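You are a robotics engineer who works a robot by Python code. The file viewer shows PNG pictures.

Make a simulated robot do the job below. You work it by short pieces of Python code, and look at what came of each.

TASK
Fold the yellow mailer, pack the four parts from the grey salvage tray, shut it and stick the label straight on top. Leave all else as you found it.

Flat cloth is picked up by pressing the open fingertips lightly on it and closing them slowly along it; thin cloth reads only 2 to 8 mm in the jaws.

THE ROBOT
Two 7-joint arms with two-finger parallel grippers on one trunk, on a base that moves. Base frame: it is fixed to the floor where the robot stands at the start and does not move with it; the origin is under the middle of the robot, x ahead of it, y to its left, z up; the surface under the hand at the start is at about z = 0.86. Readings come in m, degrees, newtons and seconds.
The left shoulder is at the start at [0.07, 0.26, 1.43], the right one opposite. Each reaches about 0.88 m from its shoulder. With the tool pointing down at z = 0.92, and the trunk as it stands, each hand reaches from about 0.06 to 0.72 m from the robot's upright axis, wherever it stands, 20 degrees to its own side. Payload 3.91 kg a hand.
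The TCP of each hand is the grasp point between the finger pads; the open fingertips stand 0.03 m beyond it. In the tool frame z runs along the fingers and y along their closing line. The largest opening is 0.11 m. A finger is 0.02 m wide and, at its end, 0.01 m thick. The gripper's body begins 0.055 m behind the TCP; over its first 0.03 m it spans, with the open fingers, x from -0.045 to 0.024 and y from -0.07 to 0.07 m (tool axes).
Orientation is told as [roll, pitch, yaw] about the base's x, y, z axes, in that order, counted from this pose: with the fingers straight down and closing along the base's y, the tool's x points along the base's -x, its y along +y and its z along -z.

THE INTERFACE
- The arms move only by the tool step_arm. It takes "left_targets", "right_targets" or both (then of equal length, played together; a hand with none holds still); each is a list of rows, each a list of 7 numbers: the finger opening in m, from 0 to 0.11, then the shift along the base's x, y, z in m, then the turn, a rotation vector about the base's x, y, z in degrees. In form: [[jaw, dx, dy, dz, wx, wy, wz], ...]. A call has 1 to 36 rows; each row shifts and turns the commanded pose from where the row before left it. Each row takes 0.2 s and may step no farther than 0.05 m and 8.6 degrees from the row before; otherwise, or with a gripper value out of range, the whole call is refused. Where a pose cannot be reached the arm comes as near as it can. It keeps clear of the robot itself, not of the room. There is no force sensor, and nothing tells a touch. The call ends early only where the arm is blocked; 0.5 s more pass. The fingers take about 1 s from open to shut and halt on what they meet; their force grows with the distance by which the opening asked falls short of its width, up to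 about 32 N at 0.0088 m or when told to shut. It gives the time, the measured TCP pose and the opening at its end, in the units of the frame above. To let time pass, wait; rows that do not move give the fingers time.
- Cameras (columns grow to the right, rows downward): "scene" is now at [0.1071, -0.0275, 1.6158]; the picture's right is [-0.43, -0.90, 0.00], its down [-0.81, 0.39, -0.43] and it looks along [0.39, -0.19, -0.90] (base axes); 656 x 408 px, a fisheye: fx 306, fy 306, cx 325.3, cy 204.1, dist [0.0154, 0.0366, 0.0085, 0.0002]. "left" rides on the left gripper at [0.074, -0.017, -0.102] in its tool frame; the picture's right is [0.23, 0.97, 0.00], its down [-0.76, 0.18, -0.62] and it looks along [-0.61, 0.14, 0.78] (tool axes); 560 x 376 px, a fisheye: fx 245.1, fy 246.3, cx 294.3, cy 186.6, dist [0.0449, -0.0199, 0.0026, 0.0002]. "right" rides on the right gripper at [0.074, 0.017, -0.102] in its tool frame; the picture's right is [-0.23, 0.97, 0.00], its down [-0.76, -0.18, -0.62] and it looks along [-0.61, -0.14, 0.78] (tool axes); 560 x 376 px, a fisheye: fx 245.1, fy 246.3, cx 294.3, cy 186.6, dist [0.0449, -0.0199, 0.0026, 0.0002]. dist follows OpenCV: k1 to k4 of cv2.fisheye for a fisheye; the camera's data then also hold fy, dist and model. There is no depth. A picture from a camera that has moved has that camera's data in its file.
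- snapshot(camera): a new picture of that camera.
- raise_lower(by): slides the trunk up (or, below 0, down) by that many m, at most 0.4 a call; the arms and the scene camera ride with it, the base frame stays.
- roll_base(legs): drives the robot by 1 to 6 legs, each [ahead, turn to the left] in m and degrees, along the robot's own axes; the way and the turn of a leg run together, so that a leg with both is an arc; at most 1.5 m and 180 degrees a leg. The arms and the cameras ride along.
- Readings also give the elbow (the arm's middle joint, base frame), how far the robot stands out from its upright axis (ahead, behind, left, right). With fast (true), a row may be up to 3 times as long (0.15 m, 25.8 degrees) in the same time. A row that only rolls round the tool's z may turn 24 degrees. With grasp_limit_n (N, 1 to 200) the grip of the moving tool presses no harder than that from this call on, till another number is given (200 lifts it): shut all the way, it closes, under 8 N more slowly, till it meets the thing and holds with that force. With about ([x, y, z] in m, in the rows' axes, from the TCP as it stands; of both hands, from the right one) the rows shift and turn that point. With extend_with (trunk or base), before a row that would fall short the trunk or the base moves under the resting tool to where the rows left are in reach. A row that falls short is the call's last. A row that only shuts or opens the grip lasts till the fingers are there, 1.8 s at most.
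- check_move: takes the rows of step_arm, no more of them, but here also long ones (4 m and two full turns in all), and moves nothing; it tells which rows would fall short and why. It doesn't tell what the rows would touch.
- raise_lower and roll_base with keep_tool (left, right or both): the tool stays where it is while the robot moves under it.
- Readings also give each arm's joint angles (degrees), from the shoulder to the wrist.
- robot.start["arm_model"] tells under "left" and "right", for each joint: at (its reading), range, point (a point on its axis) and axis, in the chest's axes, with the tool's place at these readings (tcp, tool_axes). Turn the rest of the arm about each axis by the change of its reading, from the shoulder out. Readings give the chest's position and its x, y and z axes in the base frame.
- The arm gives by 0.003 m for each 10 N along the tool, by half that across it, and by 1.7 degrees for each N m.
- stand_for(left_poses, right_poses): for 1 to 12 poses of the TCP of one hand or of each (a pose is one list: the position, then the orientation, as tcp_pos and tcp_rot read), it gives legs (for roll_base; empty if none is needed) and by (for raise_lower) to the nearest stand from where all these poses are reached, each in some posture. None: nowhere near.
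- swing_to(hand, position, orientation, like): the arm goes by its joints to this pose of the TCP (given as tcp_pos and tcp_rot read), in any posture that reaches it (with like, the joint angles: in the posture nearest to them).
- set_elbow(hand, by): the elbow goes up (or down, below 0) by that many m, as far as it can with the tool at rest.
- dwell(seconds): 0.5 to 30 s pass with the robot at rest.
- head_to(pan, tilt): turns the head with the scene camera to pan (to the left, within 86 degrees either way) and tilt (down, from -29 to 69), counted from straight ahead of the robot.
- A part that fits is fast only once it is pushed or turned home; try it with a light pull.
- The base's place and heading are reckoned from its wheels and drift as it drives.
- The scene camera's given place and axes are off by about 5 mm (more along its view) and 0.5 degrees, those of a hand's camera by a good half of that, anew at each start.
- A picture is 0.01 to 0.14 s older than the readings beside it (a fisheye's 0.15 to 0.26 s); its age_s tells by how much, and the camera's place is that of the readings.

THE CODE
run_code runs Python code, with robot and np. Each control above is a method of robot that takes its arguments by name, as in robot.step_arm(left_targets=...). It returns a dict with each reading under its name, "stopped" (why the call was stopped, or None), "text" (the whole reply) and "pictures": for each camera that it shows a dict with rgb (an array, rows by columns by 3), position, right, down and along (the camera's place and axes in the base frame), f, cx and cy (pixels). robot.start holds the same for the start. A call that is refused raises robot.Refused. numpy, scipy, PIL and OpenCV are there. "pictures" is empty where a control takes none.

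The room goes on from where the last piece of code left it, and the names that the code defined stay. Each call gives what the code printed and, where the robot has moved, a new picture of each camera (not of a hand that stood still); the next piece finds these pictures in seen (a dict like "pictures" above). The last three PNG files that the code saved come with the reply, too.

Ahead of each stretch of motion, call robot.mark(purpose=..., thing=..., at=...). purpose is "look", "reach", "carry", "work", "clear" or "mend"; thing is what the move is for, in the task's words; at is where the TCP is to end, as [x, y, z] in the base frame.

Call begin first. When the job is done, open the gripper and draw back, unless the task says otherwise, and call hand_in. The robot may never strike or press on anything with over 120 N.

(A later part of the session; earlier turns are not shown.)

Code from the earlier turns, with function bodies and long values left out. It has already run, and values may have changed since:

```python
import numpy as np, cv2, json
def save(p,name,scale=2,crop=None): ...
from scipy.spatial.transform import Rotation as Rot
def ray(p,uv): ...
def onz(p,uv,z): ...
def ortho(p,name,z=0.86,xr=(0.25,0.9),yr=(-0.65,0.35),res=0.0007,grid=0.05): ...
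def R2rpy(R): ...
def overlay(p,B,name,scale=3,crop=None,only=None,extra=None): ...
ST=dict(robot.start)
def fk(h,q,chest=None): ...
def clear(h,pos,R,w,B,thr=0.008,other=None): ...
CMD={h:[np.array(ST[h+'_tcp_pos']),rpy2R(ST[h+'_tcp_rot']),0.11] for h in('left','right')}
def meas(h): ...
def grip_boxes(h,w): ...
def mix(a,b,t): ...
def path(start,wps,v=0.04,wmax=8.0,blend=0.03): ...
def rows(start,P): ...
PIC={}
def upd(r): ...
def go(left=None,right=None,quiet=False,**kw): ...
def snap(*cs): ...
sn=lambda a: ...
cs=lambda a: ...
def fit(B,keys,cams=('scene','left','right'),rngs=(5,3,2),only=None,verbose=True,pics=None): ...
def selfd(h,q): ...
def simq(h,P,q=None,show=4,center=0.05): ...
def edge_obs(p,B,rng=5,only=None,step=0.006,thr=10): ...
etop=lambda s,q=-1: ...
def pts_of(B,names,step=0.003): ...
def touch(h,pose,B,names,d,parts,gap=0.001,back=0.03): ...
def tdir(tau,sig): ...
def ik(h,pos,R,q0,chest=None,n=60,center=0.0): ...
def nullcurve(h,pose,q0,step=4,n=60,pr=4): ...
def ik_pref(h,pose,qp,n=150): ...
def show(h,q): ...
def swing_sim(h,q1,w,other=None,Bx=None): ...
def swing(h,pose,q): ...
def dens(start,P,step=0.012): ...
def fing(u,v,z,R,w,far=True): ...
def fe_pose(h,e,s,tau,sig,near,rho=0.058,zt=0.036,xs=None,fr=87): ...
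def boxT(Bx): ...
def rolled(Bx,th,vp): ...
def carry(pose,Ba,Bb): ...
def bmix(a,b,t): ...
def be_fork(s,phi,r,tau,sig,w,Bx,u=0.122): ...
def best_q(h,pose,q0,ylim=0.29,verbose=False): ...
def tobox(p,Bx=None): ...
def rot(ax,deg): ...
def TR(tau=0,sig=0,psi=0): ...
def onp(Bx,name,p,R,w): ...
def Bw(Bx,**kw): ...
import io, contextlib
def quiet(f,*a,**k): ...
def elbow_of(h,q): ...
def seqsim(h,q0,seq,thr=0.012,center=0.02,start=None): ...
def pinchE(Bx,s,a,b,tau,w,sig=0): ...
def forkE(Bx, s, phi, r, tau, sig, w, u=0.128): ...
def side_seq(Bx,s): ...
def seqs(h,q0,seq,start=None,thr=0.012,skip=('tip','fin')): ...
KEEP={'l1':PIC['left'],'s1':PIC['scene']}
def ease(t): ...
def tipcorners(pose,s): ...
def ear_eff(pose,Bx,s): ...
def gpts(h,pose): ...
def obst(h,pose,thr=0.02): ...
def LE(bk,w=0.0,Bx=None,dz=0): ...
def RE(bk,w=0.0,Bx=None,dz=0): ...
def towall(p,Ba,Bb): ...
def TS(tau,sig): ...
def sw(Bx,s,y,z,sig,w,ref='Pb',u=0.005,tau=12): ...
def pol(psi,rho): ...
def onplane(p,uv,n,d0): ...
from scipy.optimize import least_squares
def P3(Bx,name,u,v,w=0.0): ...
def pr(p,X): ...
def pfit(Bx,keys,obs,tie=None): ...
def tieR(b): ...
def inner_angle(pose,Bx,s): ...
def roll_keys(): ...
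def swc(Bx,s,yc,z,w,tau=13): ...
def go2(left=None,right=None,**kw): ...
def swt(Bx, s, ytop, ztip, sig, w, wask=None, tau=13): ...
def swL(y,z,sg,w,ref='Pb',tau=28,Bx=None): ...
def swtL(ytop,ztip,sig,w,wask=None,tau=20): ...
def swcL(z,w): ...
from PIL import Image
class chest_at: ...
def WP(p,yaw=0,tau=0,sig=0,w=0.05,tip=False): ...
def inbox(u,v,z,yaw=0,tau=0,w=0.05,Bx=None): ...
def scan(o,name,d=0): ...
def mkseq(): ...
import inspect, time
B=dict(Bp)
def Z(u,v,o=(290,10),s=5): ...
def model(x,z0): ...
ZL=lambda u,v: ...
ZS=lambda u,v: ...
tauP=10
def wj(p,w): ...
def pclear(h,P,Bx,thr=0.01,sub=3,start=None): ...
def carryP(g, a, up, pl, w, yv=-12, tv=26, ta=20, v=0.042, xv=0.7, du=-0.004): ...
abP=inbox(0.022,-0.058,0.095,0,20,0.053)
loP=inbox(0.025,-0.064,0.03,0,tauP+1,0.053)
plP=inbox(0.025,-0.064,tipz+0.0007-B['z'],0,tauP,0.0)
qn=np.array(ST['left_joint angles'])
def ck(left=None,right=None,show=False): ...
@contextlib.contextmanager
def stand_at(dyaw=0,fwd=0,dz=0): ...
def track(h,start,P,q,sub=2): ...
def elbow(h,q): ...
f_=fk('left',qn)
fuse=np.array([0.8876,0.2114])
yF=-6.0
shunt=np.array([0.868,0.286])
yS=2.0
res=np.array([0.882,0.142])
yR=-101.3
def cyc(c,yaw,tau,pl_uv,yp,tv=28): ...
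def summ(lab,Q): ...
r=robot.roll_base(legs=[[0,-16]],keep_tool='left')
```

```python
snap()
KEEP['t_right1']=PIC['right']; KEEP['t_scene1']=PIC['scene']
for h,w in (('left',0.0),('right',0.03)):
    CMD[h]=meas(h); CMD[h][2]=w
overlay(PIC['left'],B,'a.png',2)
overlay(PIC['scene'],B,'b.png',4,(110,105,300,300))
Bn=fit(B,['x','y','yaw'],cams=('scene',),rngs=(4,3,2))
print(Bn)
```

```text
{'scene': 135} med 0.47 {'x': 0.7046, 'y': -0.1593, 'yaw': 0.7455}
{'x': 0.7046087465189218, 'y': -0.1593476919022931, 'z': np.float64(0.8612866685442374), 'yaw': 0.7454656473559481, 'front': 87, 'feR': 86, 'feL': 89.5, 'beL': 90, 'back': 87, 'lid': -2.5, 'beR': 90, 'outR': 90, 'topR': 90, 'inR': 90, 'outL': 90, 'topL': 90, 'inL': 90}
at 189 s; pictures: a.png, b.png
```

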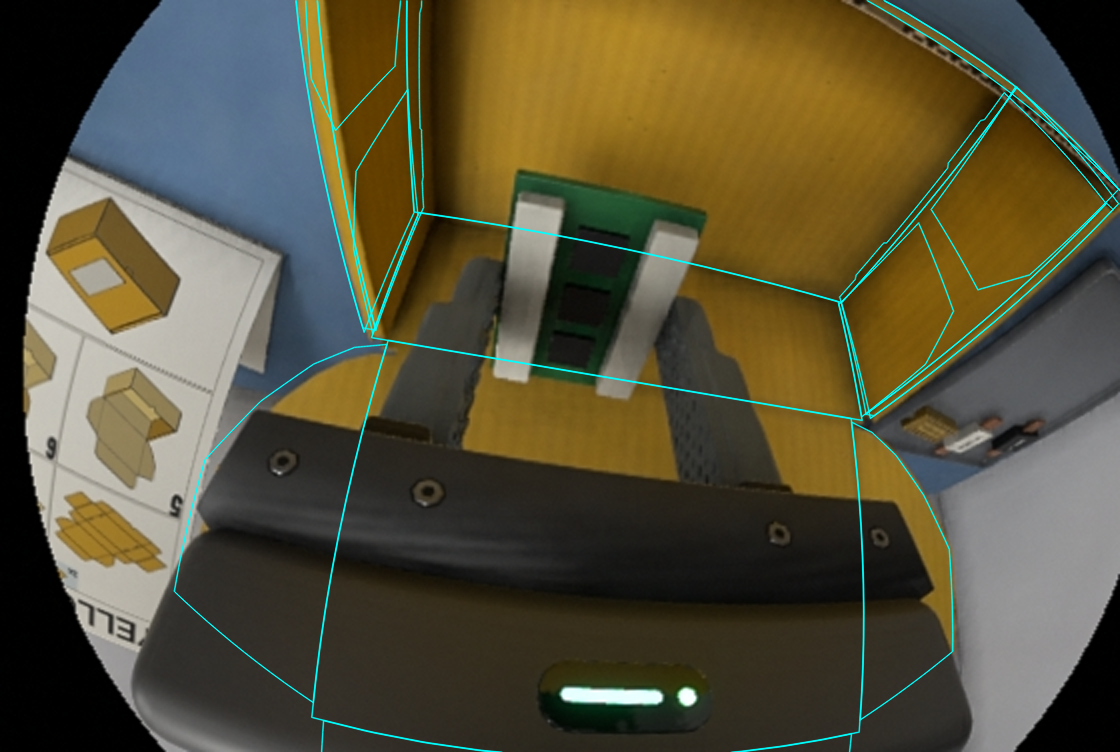

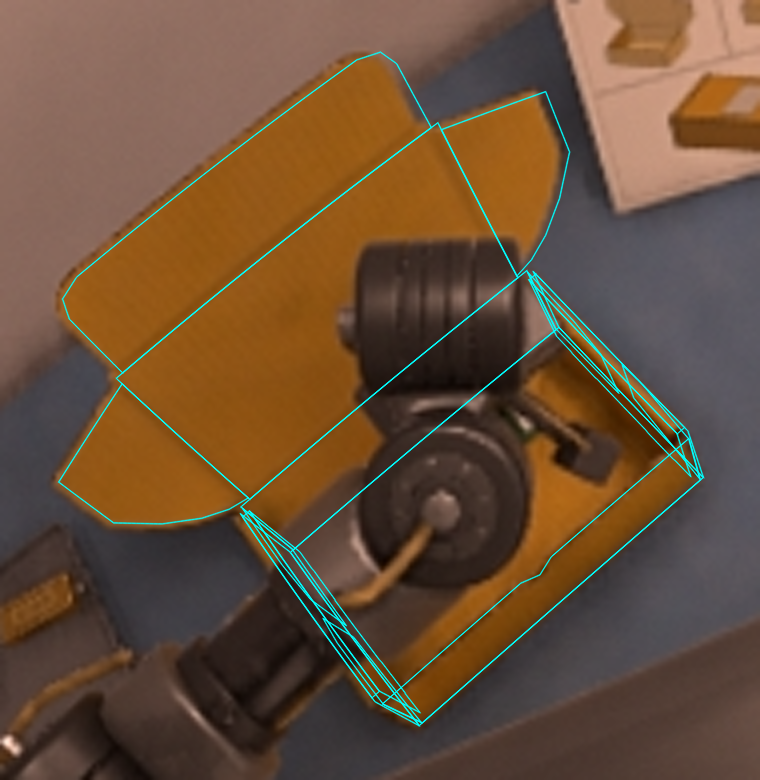

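```python
Bl=fit(B,['x','y','yaw'],cams=('left',),rngs=(8,5,3,2))
B0_=fit(B,['x','y','yaw'],cams=('scene',),rngs=(4,3,2),pics={'scene':KEEP['t_scene0']})
B0l=fit(B,['x','y','yaw'],cams=('left',),rngs=(6,3,2),pics={'left':KEEP['t_left0']})
Bb=fit(Bn,['x','y','yaw'],cams=('left','scene'),rngs=(4,3,2))
overlay(PIC['left'],Bb,'a.png',2)
```

```text
{'left': 38} med 0.35 {'x': 0.7005, 'y': -0.1636, 'yaw': 0.684}
{'scene': 143} med 0.59 {'x': 0.7032, 'y': -0.1615, 'yaw': 0.4598}
{'left': 78} med 0.53 {'x': 0.698, 'y': -0.1462, 'yaw': -0.2462}
{'left': 26, 'scene': 134} med 0.45 {'x': 0.7046, 'y': -0.1591, 'yaw': 0.831}
at 189 s; pictures: a.png
```

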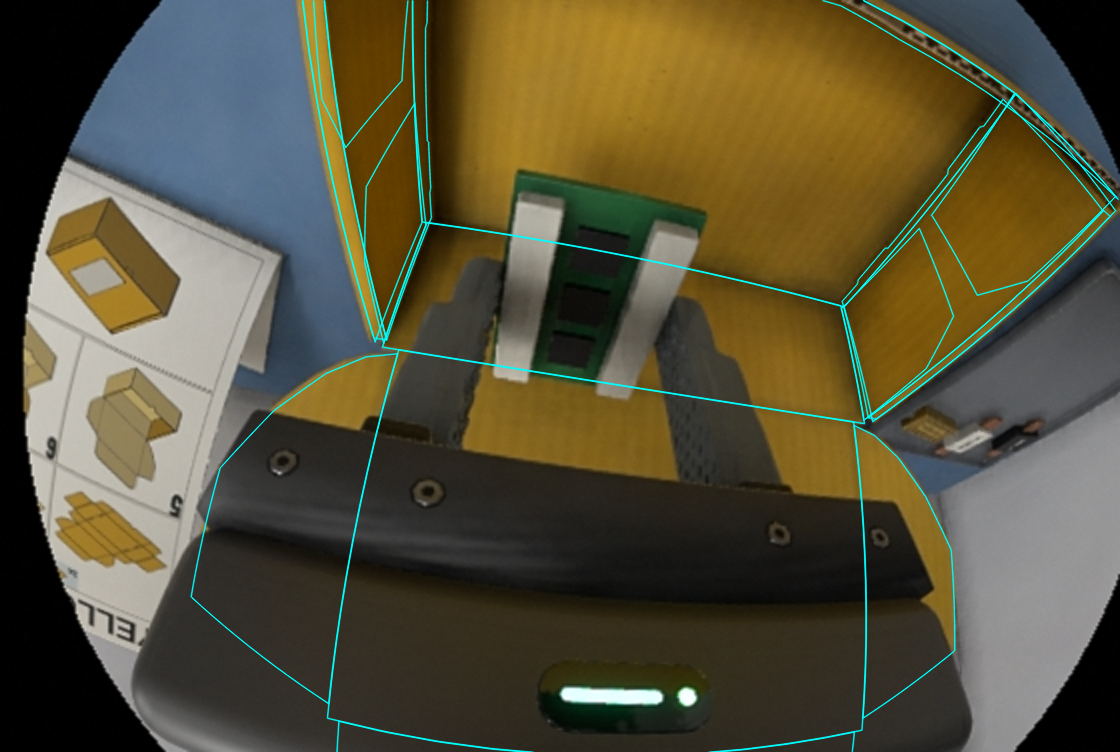

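```python
B=Bw(B,x=0.7025,y=-0.1612,yaw=0.7); Bp=dict(B)
plP=inbox(0.024,-0.064,0.8657+0.0005-B['z'],0,tauP,0.0,B); loP=inbox(0.024,-0.064,0.035,0,tauP+1,0.0,B)
abP=inbox(0.022,-0.06,0.075,0,15,0.0,B)
P=path(CMD['left'],[abP,loP],v=0.03,blend=0.02)+path(loP,[plP],v=0.013)+[plP]
ok,t=ck(left=P); print(len(P),t)
cl=pclear('left',[wj(p,0.053) for p in P],B,0.004); print(cl)
if 'every row' in t:
    r=go(left=P)
```

```text
7 every row is in reach
[(5, 3, [('tip+', 'base', 3.5), ('tip-', 'base', 3.5)]), (6, 1, [('tip+', 'base', 3.5), ('tip-', 'base', 3.5)]), (6, 2, [('tip+', 'base', 3.5), ('tip-', 'base', 3.5)]), (6, 3, [('tip+', 'base', 3.5), ('tip-', 'base', 3.5)])]
NOTE ["left joints allow a turn about the tool's z of: [360.0, -20.0]"]
left [ 0.7204 -0.2248  0.8942] [-0.2, -10.1, 0.7] w 0.0514 err mm [-1.7  0.2 -1.5] deg [-0.2 -0.1 -0. ] q [19.1, -6.4, -43.0, 75.9, 30.1, -89.3, 32.5] elb [0.5117, 0.0199, 1.0847]
right [ 0.3739 -0.5647  1.0396] [0.1, 0.1, 64.5] w 0.0303 err mm [0.1 0.2 0. ] deg [0. 0. 0.] q [76.8, 72.3, -110.2, 137.1, -69.5, -26.2, 67.3] elb [0.2415, -0.7428, 1.3881]
t 191.7 chest [0.2444, -0.0969, 1.4302]
at 192 s; pictures: scene, left
```

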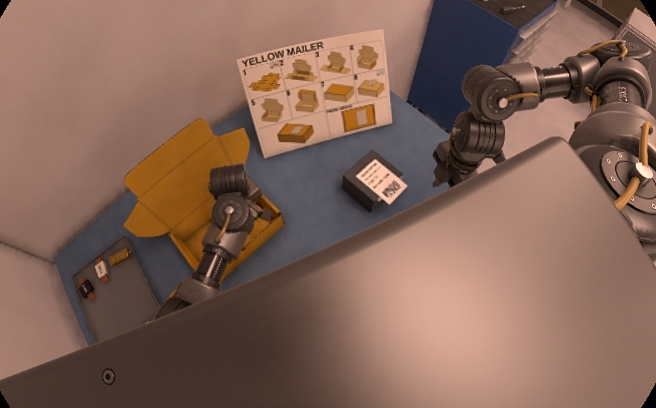

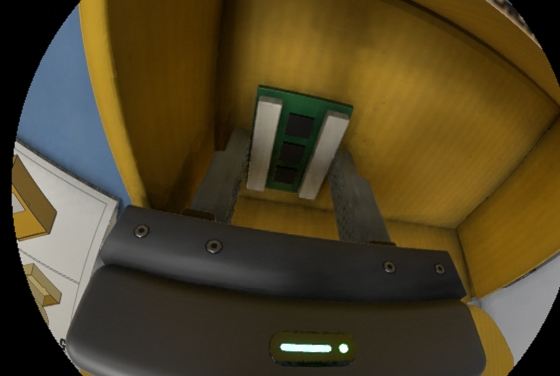

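```python
from scipy.sparse import lil_matrix
def tipof(p): return p[0]+p[1][:,2]*0.03
def smooth(h,start,P,q0,wo,j2=-7.0,ey=0.29,sd=-0.002,ws=1.0,nf=40,Q0=None):
    N=len(P)
    if Q0 is None:
        Qe=track(h,start,P,q0)[-1]
        Q0=np.array([q0+(Qe-q0)*(i+1)/N for i in range(N)])
    def res(x):
        Q=np.vstack([q0,q0,x.reshape(N,7)]); out=[]
        for i in range(N):
            q=Q[i+2]; p,R,J,_=fk(h,q)
            e=(p+R[:,2]*0.03-tipof(P[i]))*1000*min(1.0,0.3+wo[i])
            o=Rot.from_matrix(R@P[i][1].T).as_rotvec(degrees=True)*wo[i]*3
            acc=(Q[i+2]-2*Q[i+1]+Q[i])*0.5*ws; vel=(Q[i+2]-Q[i+1])*0.25*ws
            pen=[max(0,j2-q[1])*3 if h=='left' else 0,max(0,J[3][1]-ey)*1000 if h=='left' else 0,max(0,sd-selfd(h,q))*2000,max(0,abs(q[4])-75),max(0,abs(q[5])-108),max(0,abs(q[6])-160)]
            out.append(np.concatenate([e,o,acc,vel,pen]))
        return np.concatenate(out)
    m=26; Sp=lil_matrix((N*m,N*7),dtype=int)
    for i in range(N): Sp[i*m:(i+1)*m,max(0,i-2)*7:(i+1)*7]=1
    s=least_squares(res,Q0.ravel(),jac_sparsity=Sp,max_nfev=nf,x_scale=10.0)
    Q=s.x.reshape(N,7); out=[]
    for i in range(N):
        p,R,_,_=fk(h,Q[i])
        if wo[i]>=1: R=P[i][1]
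        out.append([tipof(P[i])-R[:,2]*0.03,R,P[i][2]])
    return out,Q
def steps(start,P):
    r_=np.array(rows(start,P)); return np.linalg.norm(r_[:,1:4],axis=1).max().round(4),np.linalg.norm(r_[:,4:],axis=1).max().round(2)
def zone(P):
    wo=[]
    for p in P:
        z=tipof(p)[2]; wo.append(float(np.interp(z,[0.91,0.935,0.955],[1.0,0.3,0.04])))
    wo[-1]=1.0
    return wo
# odometry shift after the turn (scene fits before/after)
def shift(c): 
    a=Rot.from_euler('z',0.3,degrees=True).as_matrix()[:2,:2]; return np.array([0.7046,-0.1593])+a@(np.array(c)-np.array([0.7032,-0.1615]))
shunt=shift([0.868,0.286]); fuse=shift([0.8876,0.2114]); res_=shift([0.882,0.142]); print(shunt,fuse,res_)
tauS=15
aS=WP([shunt[0]-0.004,shunt[1]-0.003,0.905],3,tauS,0,0.058,tip=True)
st=wj(CMD['left'],0.066)
o1=inbox(0.022,-0.062,0.04,0,11,0.066,B); o2=inbox(0.018,-0.055,0.10,0,18,0.06,B)
via=WP([0.705,0.04,0.965],-5,26,0,0.058,tip=True); up=WP([0.80,0.22,0.945],0,20,0,0.058,tip=True)
P=path(st,[o1,o2,via,up,aS],v=0.042,blend=0.04)
qn=np.array(ST['left_joint angles'])
t0=time.time(); PS,Q=smooth('left',st,P,qn,zone(P)); print(time.time()-t0,len(PS),steps(st,PS))
for p,q in zip(PS,Q): print(tipof(p).round(3),R2rpy(p[1]).round(),q.round(),fk('left',q)[2][3].round(2),round(selfd('left',q),3))
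summ('sim',track('left',st,PS,qn))
print(pclear('left',PS,B,0.012))
print(ck(left=[st]+PS))
```

```text
[0.8671 0.2891] [0.887  0.2146] [0.8818 0.1451]
27.48096013069153 16 (np.float64(0.0408), np.float64(4.44))
[ 0.725 -0.222  0.906] [ -0. -12.   1.] [ 21.  -3. -48.  85.  30. -97.  36.] [0.53 0.04 1.09] 0.015
[ 0.722 -0.214  0.946] [ -4. -13.  -1.] [  21.    0.  -48.   95.   30. -101.   36.] [0.53 0.06 1.08] 0.011
[ 0.719 -0.179  0.962] [ -6. -13.  -1.] [  17.    4.  -45.  104.   28. -103.   34.] [0.52 0.09 1.07] 0.007
[ 0.716 -0.14   0.962] [ -7. -14.  -2.] [  12.    8.  -40.  111.   27. -103.   30.] [0.5  0.12 1.07] 0.004
[ 0.714 -0.1    0.963] [ -8. -16.  -3.] [   6.   10.  -33.  117.   25. -101.   26.] [0.47 0.15 1.06] 0.002
[ 0.711 -0.06   0.963] [ -8. -18.  -3.] [  0.  11. -26. 122.  23. -99.  20.] [0.44 0.17 1.06] -0.0
[ 0.709 -0.02   0.964] [ -8. -20.  -3.] [ -6.  10. -19. 126.  22. -97.  15.] [0.41 0.18 1.06] -0.002
[0.708 0.02  0.964] [ -6. -22.  -3.] [-10.   9. -12. 128.  21. -95.   8.] [0.38 0.19 1.06] -0.002
[0.716 0.059 0.963] [ -4. -23.  -3.] [-12.   7.  -4. 128.  20. -94.   2.] [0.37 0.18 1.06] -0.002
[0.734 0.095 0.959] [ -1. -23.  -3.] [-11.   5.   3. 126.  19. -93.  -5.] [0.37 0.17 1.05] -0.002
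[0.753 0.131 0.955] [  1. -23.  -3.] [ -8.   3.  11. 123.  19. -93. -12.] [0.38 0.16 1.05] -0.002
[0.772 0.166 0.951] [  2. -22.  -1.] [ -4.   1.  19. 119.  18. -94. -18.] [0.4  0.14 1.05] -0.002
[0.791 0.201 0.946] [  2. -21.  -0.] [  0.   0.  26. 114.  17. -94. -24.] [0.43 0.13 1.05] -0.002
[0.813 0.233 0.936] [  1. -19.   1.] [  5.   1.  33. 107.  17. -94. -29.] [0.46 0.13 1.06] -0.002
[0.838 0.26  0.921] [  0. -17.   2.] [ 11.   3.  37.  98.  16. -92. -33.] [0.5  0.14 1.06] 0.0
[0.863 0.286 0.905] [  0. -15.   3.] [ 16.   7.  40.  88.  16. -90. -35.] [0.53 0.15 1.08] 0.005
  sim        J2min  -2.4 (J1  22) elb ymax 0.232 zmin 1.056 self -0.003 maxstep 10.7 J4min  84 end [ 17.   7.  36.  86.  38. -89. -53.]
[(0, 1, [('fin-', 'topR', 11.9), ('fin-', 'inR', 11.9)]), (0, 2, [('fin-', 'topR', 11.9), ('fin-', 'inR', 11.9)]), (0, 3, [('fin-', 'topR', 11.9), ('fin-', 'inR', 11.9)])]
(False, 'every row is in reach')
at 192 s; pictures: scene
```

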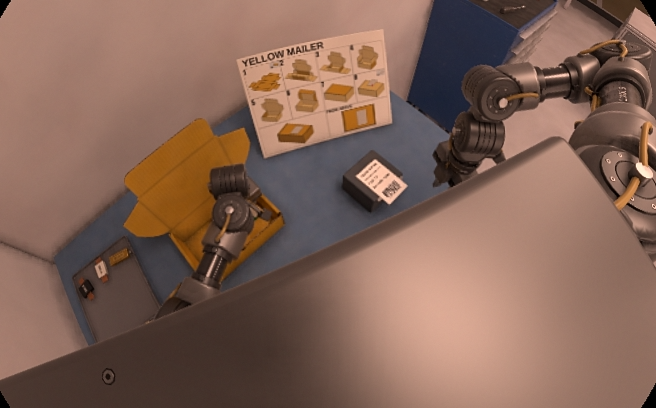

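```python
def ck(left=None,right=None):
    kw={}
    if left is not None: kw['left_targets']=[list(map(float,x)) for x in rows(CMD['left'],left)]
    if right is not None: kw['right_targets']=[list(map(float,x)) for x in rows(CMD['right'],right)]
    t=robot.check_move(**kw)['text']
    return ('every row is in reach' in t and 'fall short' not in t), t[:400]
def stretch_im(p,name,scale,crop,lo=2,hi=98):
    a=p['rgb'][crop[1]:crop[3],crop[0]:crop[2]].astype(float)
    l,h_=np.percentile(a,[lo,hi]); a=np.clip((a-l)/(h_-l),0,1)*255
    Image.fromarray(a.astype('uint8')).resize((int(a.shape[1]*scale),int(a.shape[0]*scale)),Image.BICUBIC).save(name)
stretch_im(KEEP['t_left0'],'a.png',3,(400,0,560,376))
stretch_im(KEEP['t_scene0'],'b.png',4,(0,100,200,350))
gb=grip_boxes(0.05)
print(gb)
```

```text
Traceback (most recent call last):
  File "code155", line 13, in <module>
    gb=grip_boxes(0.05)
TypeError: grip_boxes() missing 1 required positional argument: 'w'
at 192 s; pictures: a.png, b.png
```

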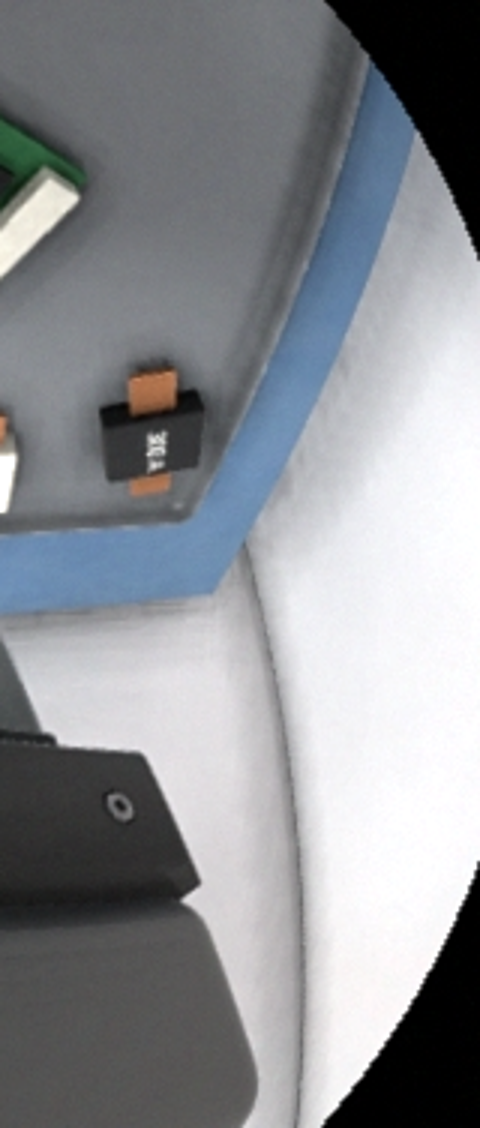

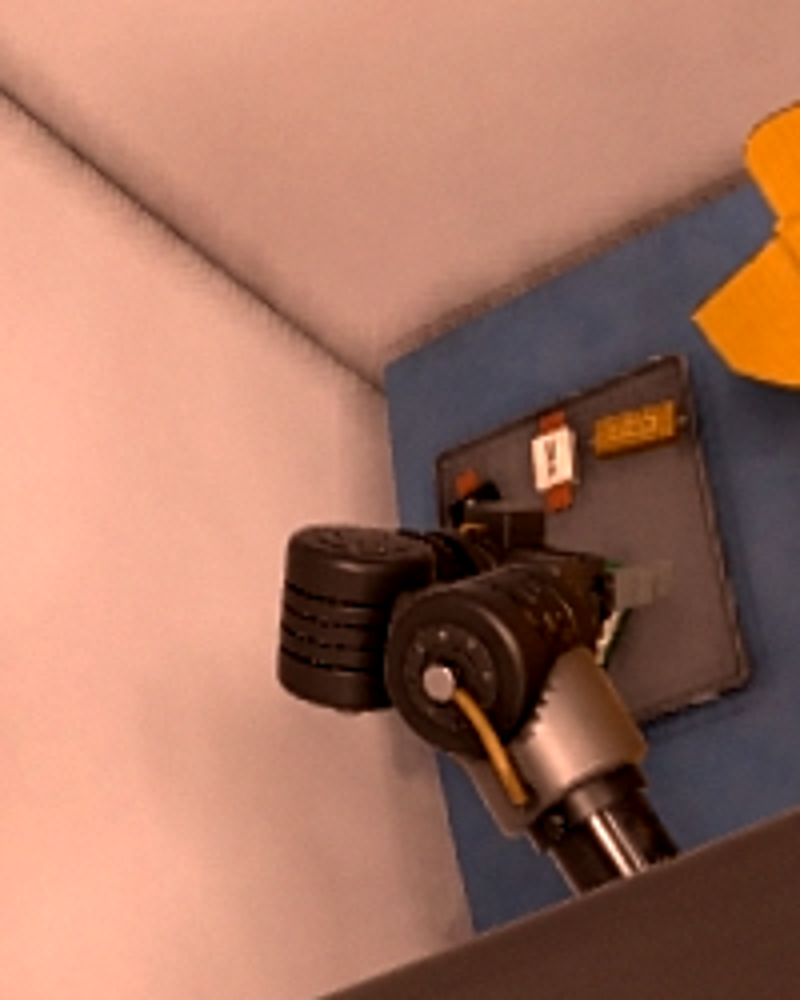

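```python
pL=KEEP['t_left0']; pS=KEEP['t_scene0']
L=[Z(*u,(400,0),3) for u in [(245,545),(272,660),(295,820),(302,960),(298,1110)]]
S_=[Z(*u,(0,100),4) for u in [(385,392),(260,297),(130,193),(0,88)]]
def az(p,us):
    out=[]
    for u in us:
        r_=ray(p,u); d=np.array(r_[1] if isinstance(r_,tuple) else r_).ravel(); out.append(np.degrees(np.arctan2(d[1],d[0])))
    return np.array(out)
aL_,aS_=az(pL,L),az(pS,S_); print(aL_,aS_,pL['position'],pS['position'])
A_=np.array([[cs(aL_.mean()),-cs(aS_.mean())],[sn(aL_.mean()),-sn(aS_.mean())]]); t_=np.linalg.solve(A_,np.array(pS['position'][:2])-np.array(pL['position'][:2]))
print('corner',np.array(pL['position'][:2])+t_[0]*A_[:,0])
print('table corner',onz(pL,Z(215,595,(400,0),3),0.86),onz(pS,Z(385,365,(0,100),4),0.86),'edge',onz(pL,Z(415,130,(400,0),3),0.86),onz(pS,Z(475,935,(0,100),4),0.86))
for b in grip_boxes('left',0.05): print(b)
```

```text
[22.1354 22.1887 22.158  22.1099 22.2356] [35.1686 35.2118 35.2063 35.2754] [0.621  0.2092 1.047 ] [ 0.3433 -0.1311  1.6161]
corner [1.1045 0.4061]
table corner [1.0783 0.3654 0.86  ] [1.074  0.3612 0.86  ] edge [0.7468 0.374  0.86  ] [0.5858 0.3804 0.86  ]
tip+
fin+
car+
tip-
fin-
car-
body
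body2
cam
wrist
at 192 s; pictures: none, as the robot has not moved
```

```python
for i,p in enumerate(PS): p[2]=0.066 if i<9 else 0.05
P=[st]+[mix(st,PS[0],0.35)]+PS+[PS[-1]]
P[1][2]=0.066
ok,t=ck(left=P); print(ok,t)
if ok:
    robot.mark(purpose='clear',thing='the circuit board',at=[float(x) for x in PS[1][0]])
    r=go(left=P[:1],quiet=True); print(ST['left_gripper_width'])
    robot.mark(purpose='reach',thing='the black part on the salvage tray',at=[float(x) for x in PS[-1][0]])
    r=go(left=P[1:])
```

```text
True every row is in reach
NOTE ["left joints allow a turn about the tool's z of: [360.0, -20.0]"]
0.0659
NOTE ["left joints allow a turn about the tool's z of: [270.0, -340.0]"]
left [0.8528 0.2852 0.9342] [0.1, -14.9, 2.8] w 0.0503 err mm [-2.5 -0.5  0.2] deg [ 0.1  0.1 -0.2] q [17.6, 7.5, 34.9, 85.2, 45.0, -89.2, -59.1] elb [0.5417, 0.1483, 1.0825]
right [ 0.3737 -0.5647  1.0397] [0.1, 0.1, 64.5] w 0.0303 err mm [-0.1  0.2  0.1] deg [0. 0. 0.] q [76.8, 72.3, -110.2, 137.1, -69.5, -26.2, 67.3] elb [0.2415, -0.7428, 1.3881]
t 197.0 chest [0.2443, -0.0967, 1.4303]
at 197 s; pictures: scene, left
```

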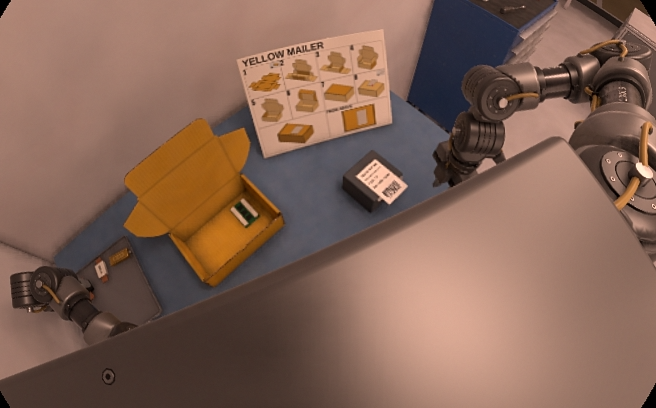

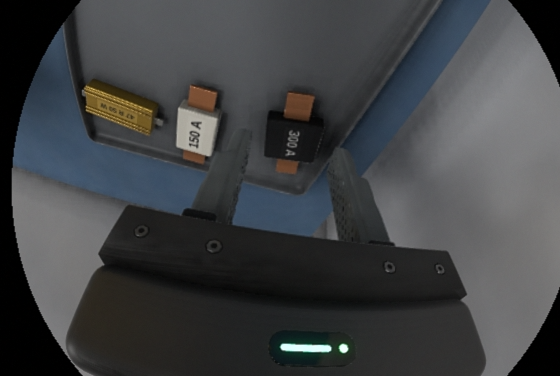

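```python
snap('left'); KEEP['t_left1']=PIC['left']
ortho(PIC['left'],'b.png',z=0.876,xr=(0.80,0.96),yr=(0.08,0.36),res=0.00025,grid=0.01)
stretch_im(PIC['left'],'a.png',7,(235,70,385,205),0.5,99)
print(PIC['left']['position'])
```

```text
[0.7531 0.2634 1.0132]
at 197 s; pictures: b.png, a.png
```

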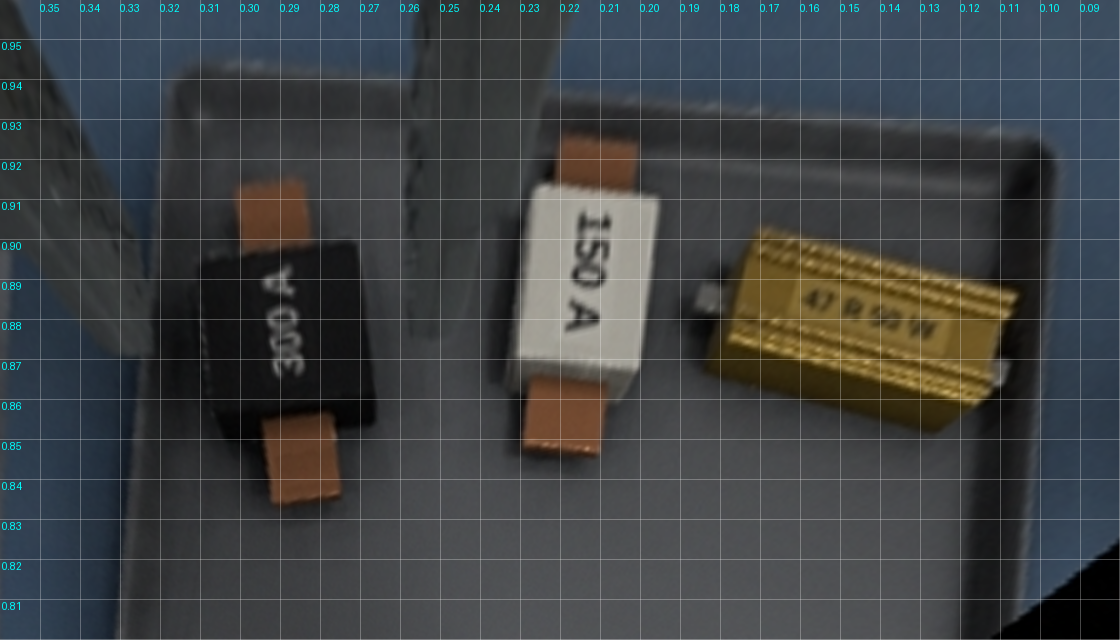

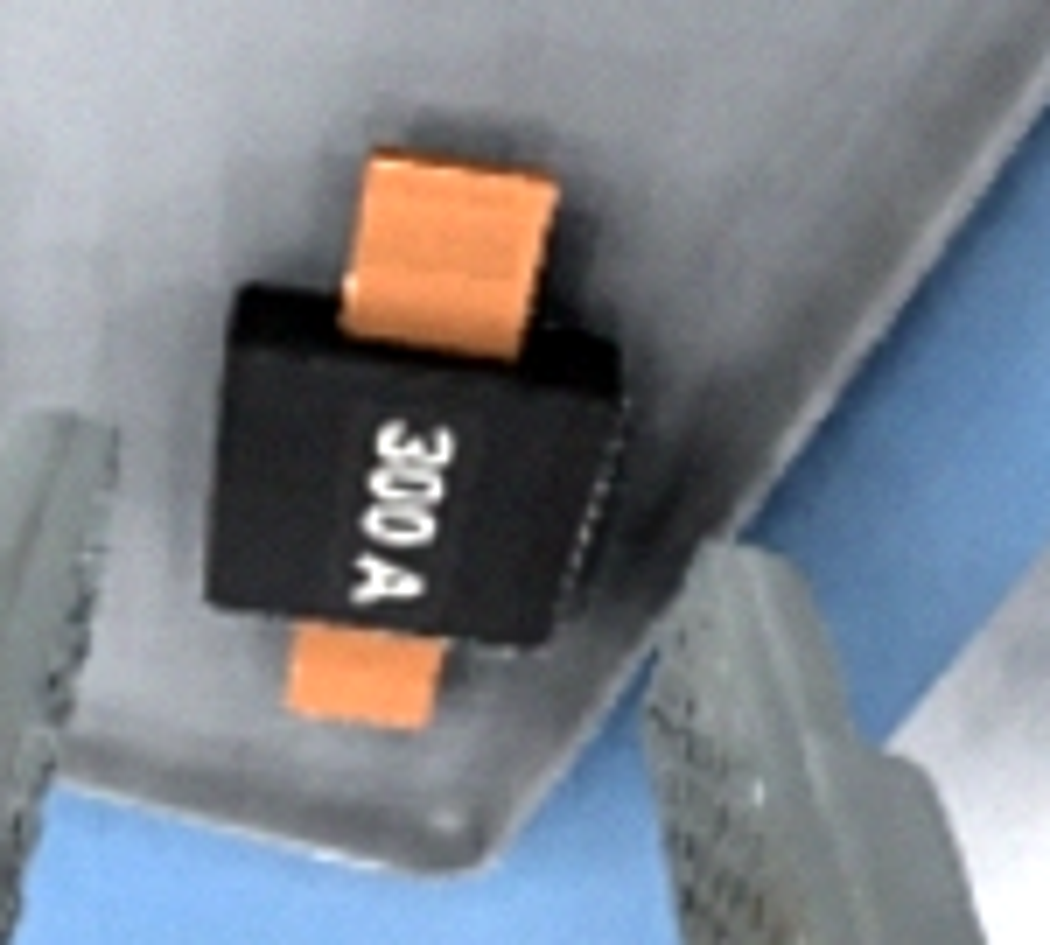

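```python
def errv(h): return meas(h)[0]-CMD[h][0]
def corr(p,e): return [p[0]-e,p[1],p[2]]
e=errv('left'); print(e)
gS=corr(WP([0.869,0.2848,0.8675],3.5,tauS,0,0.05,tip=True),e)
mS=corr(WP([0.869,0.2848,0.885],3.5,tauS,0,0.05,tip=True),e)
P=[mS]+path(mS,[gS],v=0.009)+[gS,wj(gS,0.0)]
ok,t=ck(left=P); print(ok,t,len(P))
if ok:
    robot.mark(purpose='reach',thing='the black part on the salvage tray',at=[float(x) for x in gS[0]])
    r=go(left=P,grasp_limit_n=20)
    print(tipof(meas('left')))
```

```text
[-0.0025 -0.0005  0.0002]
True every row is in reach 5
NOTE ["left joints allow a turn about the tool's z of: [270.0, -340.0]"]
left [0.8622 0.2832 0.8961] [0.1, -14.8, 3.5] w 0.0418 err mm [-1.6 -1.6 -0.2] deg [0.1 0.2 0. ] q [21.9, 4.3, 43.0, 77.0, 39.5, -79.7, -60.7] elb [0.5624, 0.1262, 1.093]
right [ 0.374  -0.5645  1.0397] [0.2, 0.1, 64.5] w 0.0303 err mm [0.2 0.4 0.1] deg [ 0.   0.1 -0. ] q [76.8, 72.3, -110.2, 137.1, -69.5, -26.2, 67.3] elb [0.2415, -0.7428, 1.3881]
t 199.0 chest [0.2447, -0.0965, 1.4303]
[0.8698 0.2837 0.8671]
at 199 s; pictures: scene, left
```

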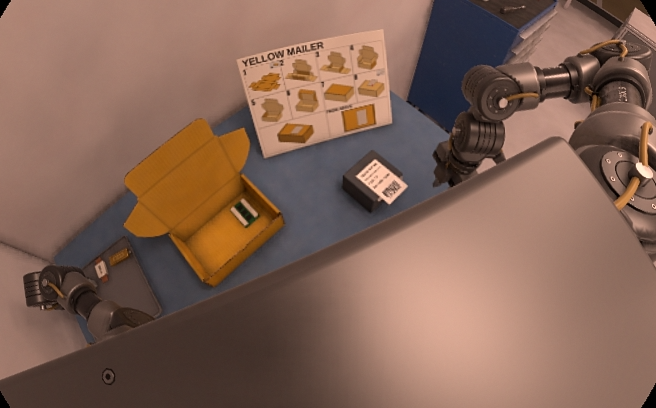

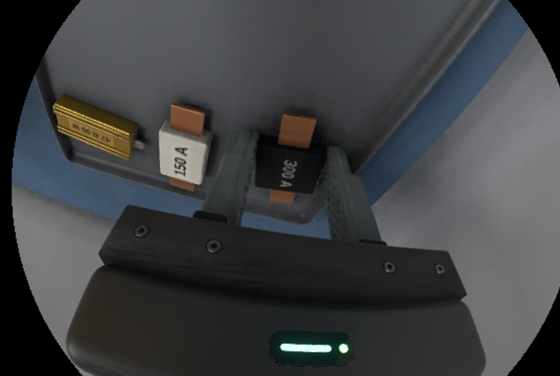

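```python
def carry_plan(g_tip,yaw,tau,uv,yp,w,dz=0.0,v=0.042,tv=24,upxy=(0.80,0.20)):
    st=wj(CMD['left'],0.0); e=errv('left')
    a=WP([g_tip[0]-0.004,g_tip[1]-0.002,0.90],yaw,tau,0,0.0,tip=True)
    up=WP([*upxy,0.95],0.75*yaw+0.25*yp,tau+4,0,0.0,tip=True)
    via=WP([0.705,0.04,0.968],0.3*yaw+0.7*yp,tv,0,0.0,tip=True)
    ab=inbox(uv[0]-0.008,uv[1]+0.008,0.102,yp,tau+3,0.0,B)
    lo=corr(inbox(uv[0],uv[1],0.032,yp,tau,0.0,B),e); pl=corr(inbox(uv[0],uv[1],g_tip[2]+dz-B['z'],yp,tau,0.0,B),e)
    P=path(st,[a,up,via,ab,lo],v=v,blend=0.035)
    qn=np.array(ST['left_joint angles'])
    PS,Q=smooth('left',st,P,qn,zone(P),nf=25)
    PS=[mix(st,PS[0],0.3)]+PS+path(lo,[pl],v=0.014)+[pl]
    for p in PS: p[2]=0.0
    summ('sim',track('left',st,PS,qn)); print(len(PS),steps(st,PS))
    for p in PS[::2]: print(tipof(p).round(3),R2rpy(p[1]).round())
    cl=[c for c in pclear('left',[wj(p,w) for p in PS],B,0.01,sub=2) if any(x[1] not in ('base','TABLE') for x in c[2])]
    print([(c[0],[x for x in c[2] if x[1] not in ('base','TABLE')]) for c in cl])
    return PS
gt=tipof(meas('left'))
PS=carry_plan(gt,3.5,tauS,(0.021,0.006),0,0.042,dz=0.0)
print(ck(left=PS))
```

```text
sim        J2min   4.5 (J1  21) elb ymax 0.248 zmin 1.059 self -0.003 maxstep 11.4 J4min  80 end [ 14.   5. -46.  91.  24. -90.  41.]
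18 (np.float64(0.0418), np.float64(3.56))
[0.868 0.282 0.878] [ -0. -15.   3.]
[0.836 0.245 0.922] [ -0. -17.   3.]
[0.791 0.184 0.951] [  1. -22.   2.]
[0.749 0.114 0.96 ] [ -2. -24.   1.]
[0.711 0.041 0.967] [ -7. -22.   1.]
[ 0.709 -0.041  0.966] [ -8. -18.   1.]
[ 0.714 -0.123  0.963] [ -7. -16.   0.]
[ 0.725 -0.153  0.893] [  0. -15.   1.]
[ 0.725 -0.153  0.867] [  0. -15.   1.]
[]
(True, 'every row is in reach')
at 199 s; pictures: scene
```

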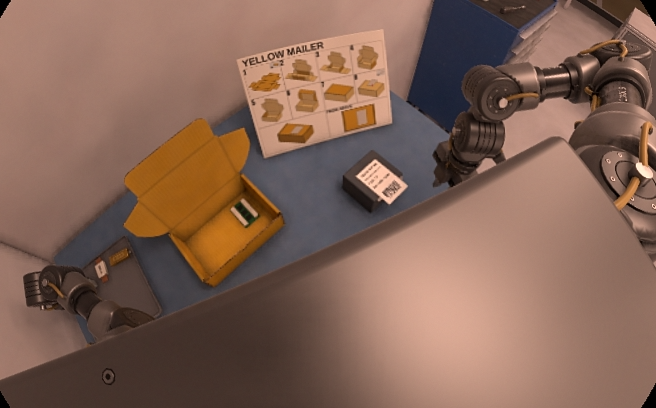

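```python
robot.mark(purpose='carry',thing='the black part into the yellow mailer',at=[float(x) for x in PS[-1][0]])
r=go(left=PS)
print(tipof(meas('left')))
```

```text
NOTE ["left joints allow a turn about the tool's z of: [300.0, -190.0]"]
left [ 0.7144 -0.153   0.8981] [-0.1, -14.9, 0.8] w 0.0422 err mm [-2.8  0.5  1.9] deg [-0.1  0.1  0.1] q [14.3, 5.2, -48.1, 90.7, 33.4, -90.8, 33.6] elb [0.5044, 0.1024, 1.0678]
right [ 0.374  -0.5648  1.0395] [0.2, 0.1, 64.5] w 0.0303 err mm [ 0.2  0.1 -0.1] deg [ 0.   0.1 -0. ] q [76.8, 72.3, -110.2, 137.1, -69.5, -26.2, 67.3] elb [0.2415, -0.7428, 1.3881]
t 203.1 chest [0.2446, -0.0969, 1.43]
[ 0.7221 -0.1529  0.8691]
at 203 s; pictures: scene, left
```

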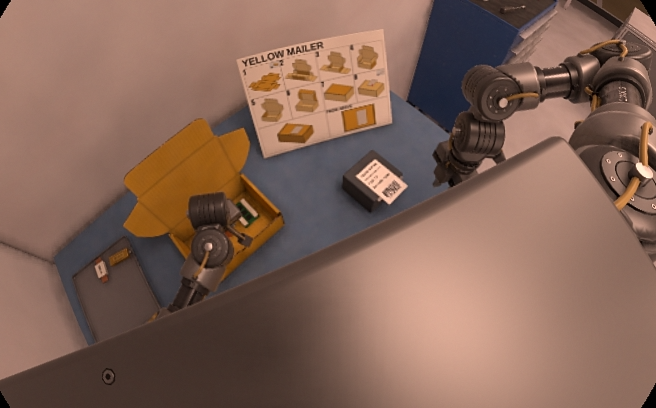

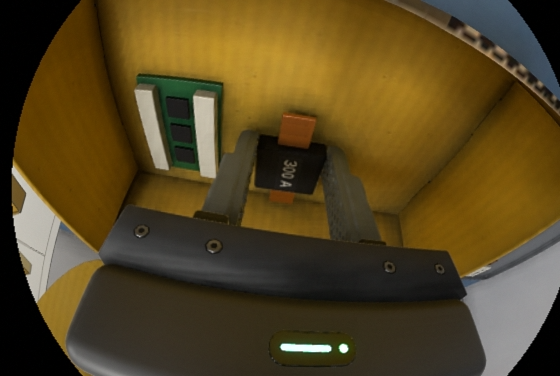

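```python
def fetch_plan(wo_,c,yaw,tau,w,ztip=0.8675,v=0.042,tv=25,upxy=(0.81,0.17),yv=None,nf=25):
    st=wj(CMD['left'],wo_); e=errv('left'); e[2]=0
    t=tipof(st); y0,t0=R2rpy(st[1])[2],-R2rpy(st[1])[1]
    o1=WP([t[0]-0.003,t[1],0.90],y0,t0,0,wo_,tip=True); o2=WP([t[0]-0.01,t[1]+0.01,0.962],y0,t0+4,0,wo_,tip=True)
    via=WP([0.705,0.04,0.966],0.65*y0+0.35*yaw if yv is None else yv,tv,0,wo_,tip=True); up=WP([*upxy,0.945],0.2*y0+0.8*yaw,tau+4,0,wo_,tip=True)
    a=corr(WP([c[0]-0.001,c[1],0.896],yaw,tau,0,w,tip=True),e); g=corr(WP([*c,ztip],yaw,tau,0,w,tip=True),e)
    P=path(st,[o1,o2,via,up,a],v=v,blend=0.035)
    qn=np.array(ST['left_joint angles'])
    PS,Q=smooth('left',st,P,qn,zone(P),nf=nf)
    n=len(PS)
    for i,p in enumerate(PS): p[2]=wo_ if i<n-6 else w
    PS=[wj(mix(st,PS[0],0.35),wo_)]+PS+[wj(p,w) for p in path(a,[g],v=0.011)]+[g]
    summ('sim',track('left',st,PS,qn)); print(len(PS),steps(st,PS))
    for p in PS[::2]: print(tipof(p).round(3),R2rpy(p[1]).round(),p[2])
    cl=pclear('left',PS,B,0.01,sub=2)
    print([(c[0],[x for x in c[2] if x[1] not in ('base','TABLE')]) for c in cl if any(x[1] not in ('base','TABLE') for x in c[2])])
    return st,PS
tauF=13
st,PS=fetch_plan(0.051,(0.8805,0.2168),-6,tauF,0.044)
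print(ck(left=[st]+PS))
```

```text
sim        J2min   3.0 (J1  21) elb ymax 0.256 zmin 1.059 self -0.004 maxstep 12.5 J4min  77 end [ 21.   3.  33.  77.  36. -83. -56.]
18 (np.float64(0.0421), np.float64(4.9))
[ 0.724 -0.153  0.882] [ -0. -15.   1.] 0.051
[ 0.716 -0.142  0.948] [ -5. -16.  -0.] 0.051
[ 0.711 -0.064  0.964] [ -7. -17.  -0.] 0.051
[0.707 0.018 0.965] [ -6. -20.  -1.] 0.051
[0.744 0.088 0.958] [ -1. -23.  -3.] 0.044
[0.795 0.151 0.948] [  2. -21.  -4.] 0.044
[0.853 0.197 0.916] [  1. -15.  -5.] 0.044
[0.883 0.216 0.887] [  0. -13.  -6.] 0.044
[0.883 0.216 0.868] [  0. -13.  -6.] 0.044
[]
(True, 'every row is in reach')
at 203 s; pictures: scene
```

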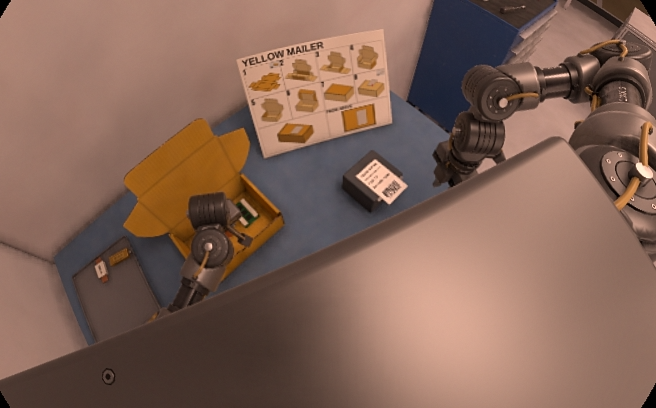

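```python
robot.mark(purpose='clear',thing='the black part',at=[float(x) for x in PS[2][0]])
r=go(left=[st],quiet=True); print(ST['left_gripper_width'])
robot.mark(purpose='reach',thing='the white fuse on the salvage tray',at=[float(x) for x in PS[-1][0]])
r=go(left=PS)
tp=tipof(meas('left')); print(tp)
if r['stopped'] is None and abs(tp[2]-0.8675)<0.003:
    r=go(left=[wj(CMD['left'],0.0)],grasp_limit_n=20); print(tipof(meas('left')))
```

```text
NOTE ["left joints allow a turn about the tool's z of: [300.0, -190.0]"]
0.0509
NOTE ["left joints allow a turn about the tool's z of: [270.0, -340.0]"]
left [0.8764 0.2187 0.8965] [-0.1, -13.1, -5.9] w 0.044 err mm [-0.2  1.7 -0.2] deg [-0.1 -0.1  0.1] q [21.8, 2.6, 33.5, 76.7, 40.6, -82.1, -61.3] elb [0.5599, 0.1069, 1.0892]
right [ 0.3739 -0.5645  1.0397] [0.1, 0.1, 64.5] w 0.0303 err mm [0.1 0.4 0.1] deg [0. 0. 0.] q [76.8, 72.3, -110.2, 137.1, -69.5, -26.2, 67.3] elb [0.2415, -0.7428, 1.3881]
t 207.8 chest [0.2445, -0.0965, 1.4303]
[0.8832 0.2179 0.8673]
Traceback (most recent call last):
  File "code163", line 6, in <module>
    if r['stopped'] is None and abs(tp[2]-0.8675)<0.003:
       ~^^^^^^^^^^^
TypeError: 'bool' object is not subscriptable
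at 208 s; pictures: scene, left
```

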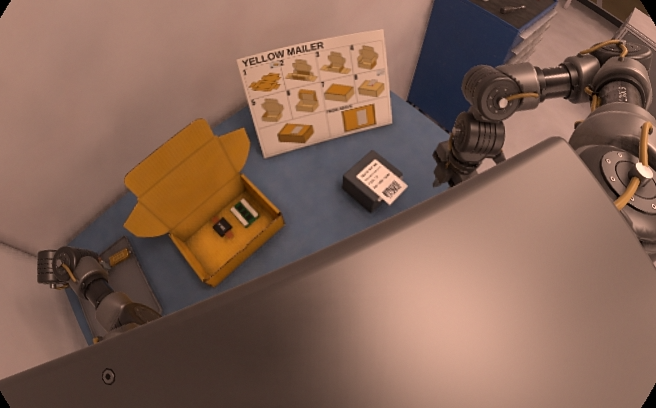

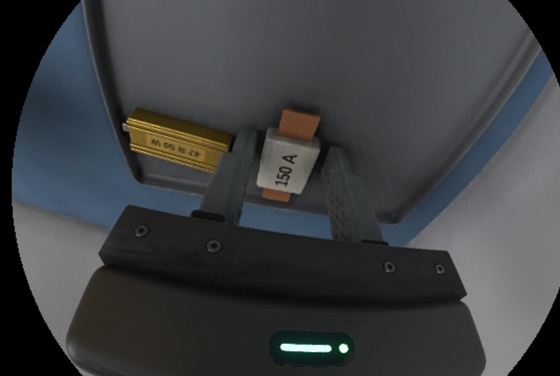

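```python
KEEP['t_left2']=seen['left']
go(left=[wj(CMD['left'],0.0)],grasp_limit_n=20)
gt=tipof(meas('left')); print(gt)
PS=carry_plan(gt,-6,tauF,(0.024,0.064),0,0.032,dz=0.0,upxy=(0.80,0.16))
ok,t=ck(left=PS); print(ok,t)
print(clear('left',*wj(PS[-1],0.044),B,0.012))
```

```text
NOTE ["left joints allow a turn about the tool's z of: [270.0, -340.0]"]
left [0.8765 0.2186 0.8965] [-0.1, -13.2, -5.9] w 0.0314 err mm [-0.1  1.6 -0.2] deg [-0.1 -0.2  0.1] q [21.8, 2.6, 33.4, 76.7, 40.6, -82.1, -61.3] elb [0.5599, 0.1069, 1.0892]
right [ 0.3741 -0.5646  1.0396] [0.2, 0.1, 64.5] w 0.0303 err mm [0.3 0.3 0. ] deg [ 0.   0.1 -0. ] q [76.8, 72.3, -110.2, 137.1, -69.5, -26.2, 67.3] elb [0.2415, -0.7428, 1.3881]
t 208.7 chest [0.2447, -0.0967, 1.4303]
[0.8833 0.2178 0.8673]
  sim        J2min   3.2 (J1  20) elb ymax 0.246 zmin 1.059 self -0.003 maxstep 12.2 J4min  79 end [  9.   8. -39.  97.  29. -92.  29.]
16 (np.float64(0.041), np.float64(4.68))
[0.879 0.214 0.878] [  0. -13.  -6.]
[0.843 0.19  0.923] [ -0. -15.  -5.]
[0.787 0.143 0.952] [  1. -22.  -5.]
[0.738 0.081 0.962] [ -3. -24.  -3.]
[0.708 0.01  0.967] [ -8. -21.  -1.]
[ 0.716 -0.069  0.962] [ -8. -17.  -0.]
[ 0.726 -0.098  0.894] [ -0. -13.   1.]
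[ 0.726 -0.098  0.868] [  0. -13.   1.]
[(14, [('body', 'outL', 6.4), ('body', 'topL', 6.1), ('body', 'inL', 6.1)]), (15, [('body', 'outL', 6.4), ('body', 'topL', 6.1), ('body', 'inL', 6.1)]), (15, [('body', 'outL', 6.4), ('body', 'topL', 6.1), ('body', 'inL', 6.1)])]
True every row is in reach
[('tip+', 'base', 4.3), ('tip-', 'base', 4.3), ('body', 'outL', 6.4), ('body', 'topL', 6.1), ('body', 'inL', 6.1), ('tip+', 'TABLE', 5.3), ('tip-', 'TABLE', 5.3)]
at 209 s; pictures: scene, left
```

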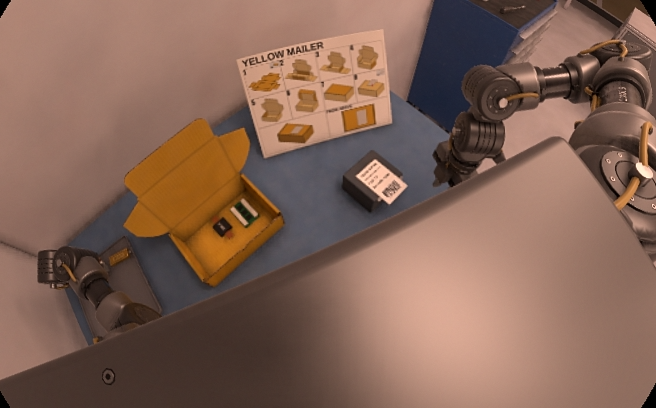

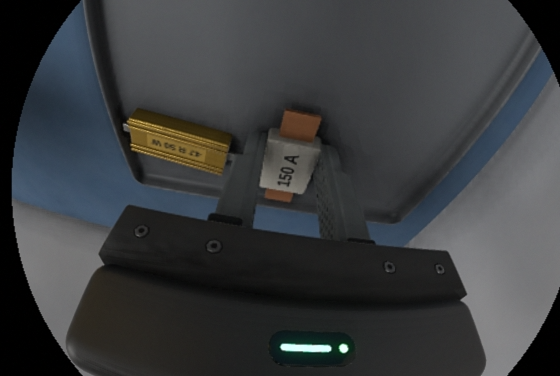

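```python
snap('left'); KEEP['t_left2']=PIC['left']
robot.mark(purpose='carry',thing='the white fuse into the yellow mailer',at=[float(x) for x in PS[-1][0]])
go(left=PS)
print(tipof(meas('left')))
save(KEEP['t_left2'],'a.png',8,(105,90,255,195))
save(KEEP['t_left1'],'b.png',8,(55,60,185,160))
```

```text
NOTE ["left joints allow a turn about the tool's z of: [280.0, -190.0]"]
left [ 0.7205 -0.098   0.8972] [0.0, -12.9, 0.5] w 0.0313 err mm [1.4 0.6 0.4] deg [-0.   0.1 -0.2] q [9.7, 7.9, -40.5, 95.8, 38.8, -91.9, 21.0] elb [0.4846, 0.129, 1.0625]
right [ 0.374  -0.5649  1.0395] [0.2, 0.1, 64.5] w 0.0303 err mm [ 0.2  0.  -0.1] deg [ 0.   0.1 -0. ] q [76.8, 72.3, -110.2, 137.1, -69.5, -26.2, 67.3] elb [0.2415, -0.7428, 1.3881]
t 212.2 chest [0.2446, -0.0971, 1.43]
[ 0.7272 -0.0979  0.868 ]
at 212 s; pictures: scene, left, a.png, b.png
```

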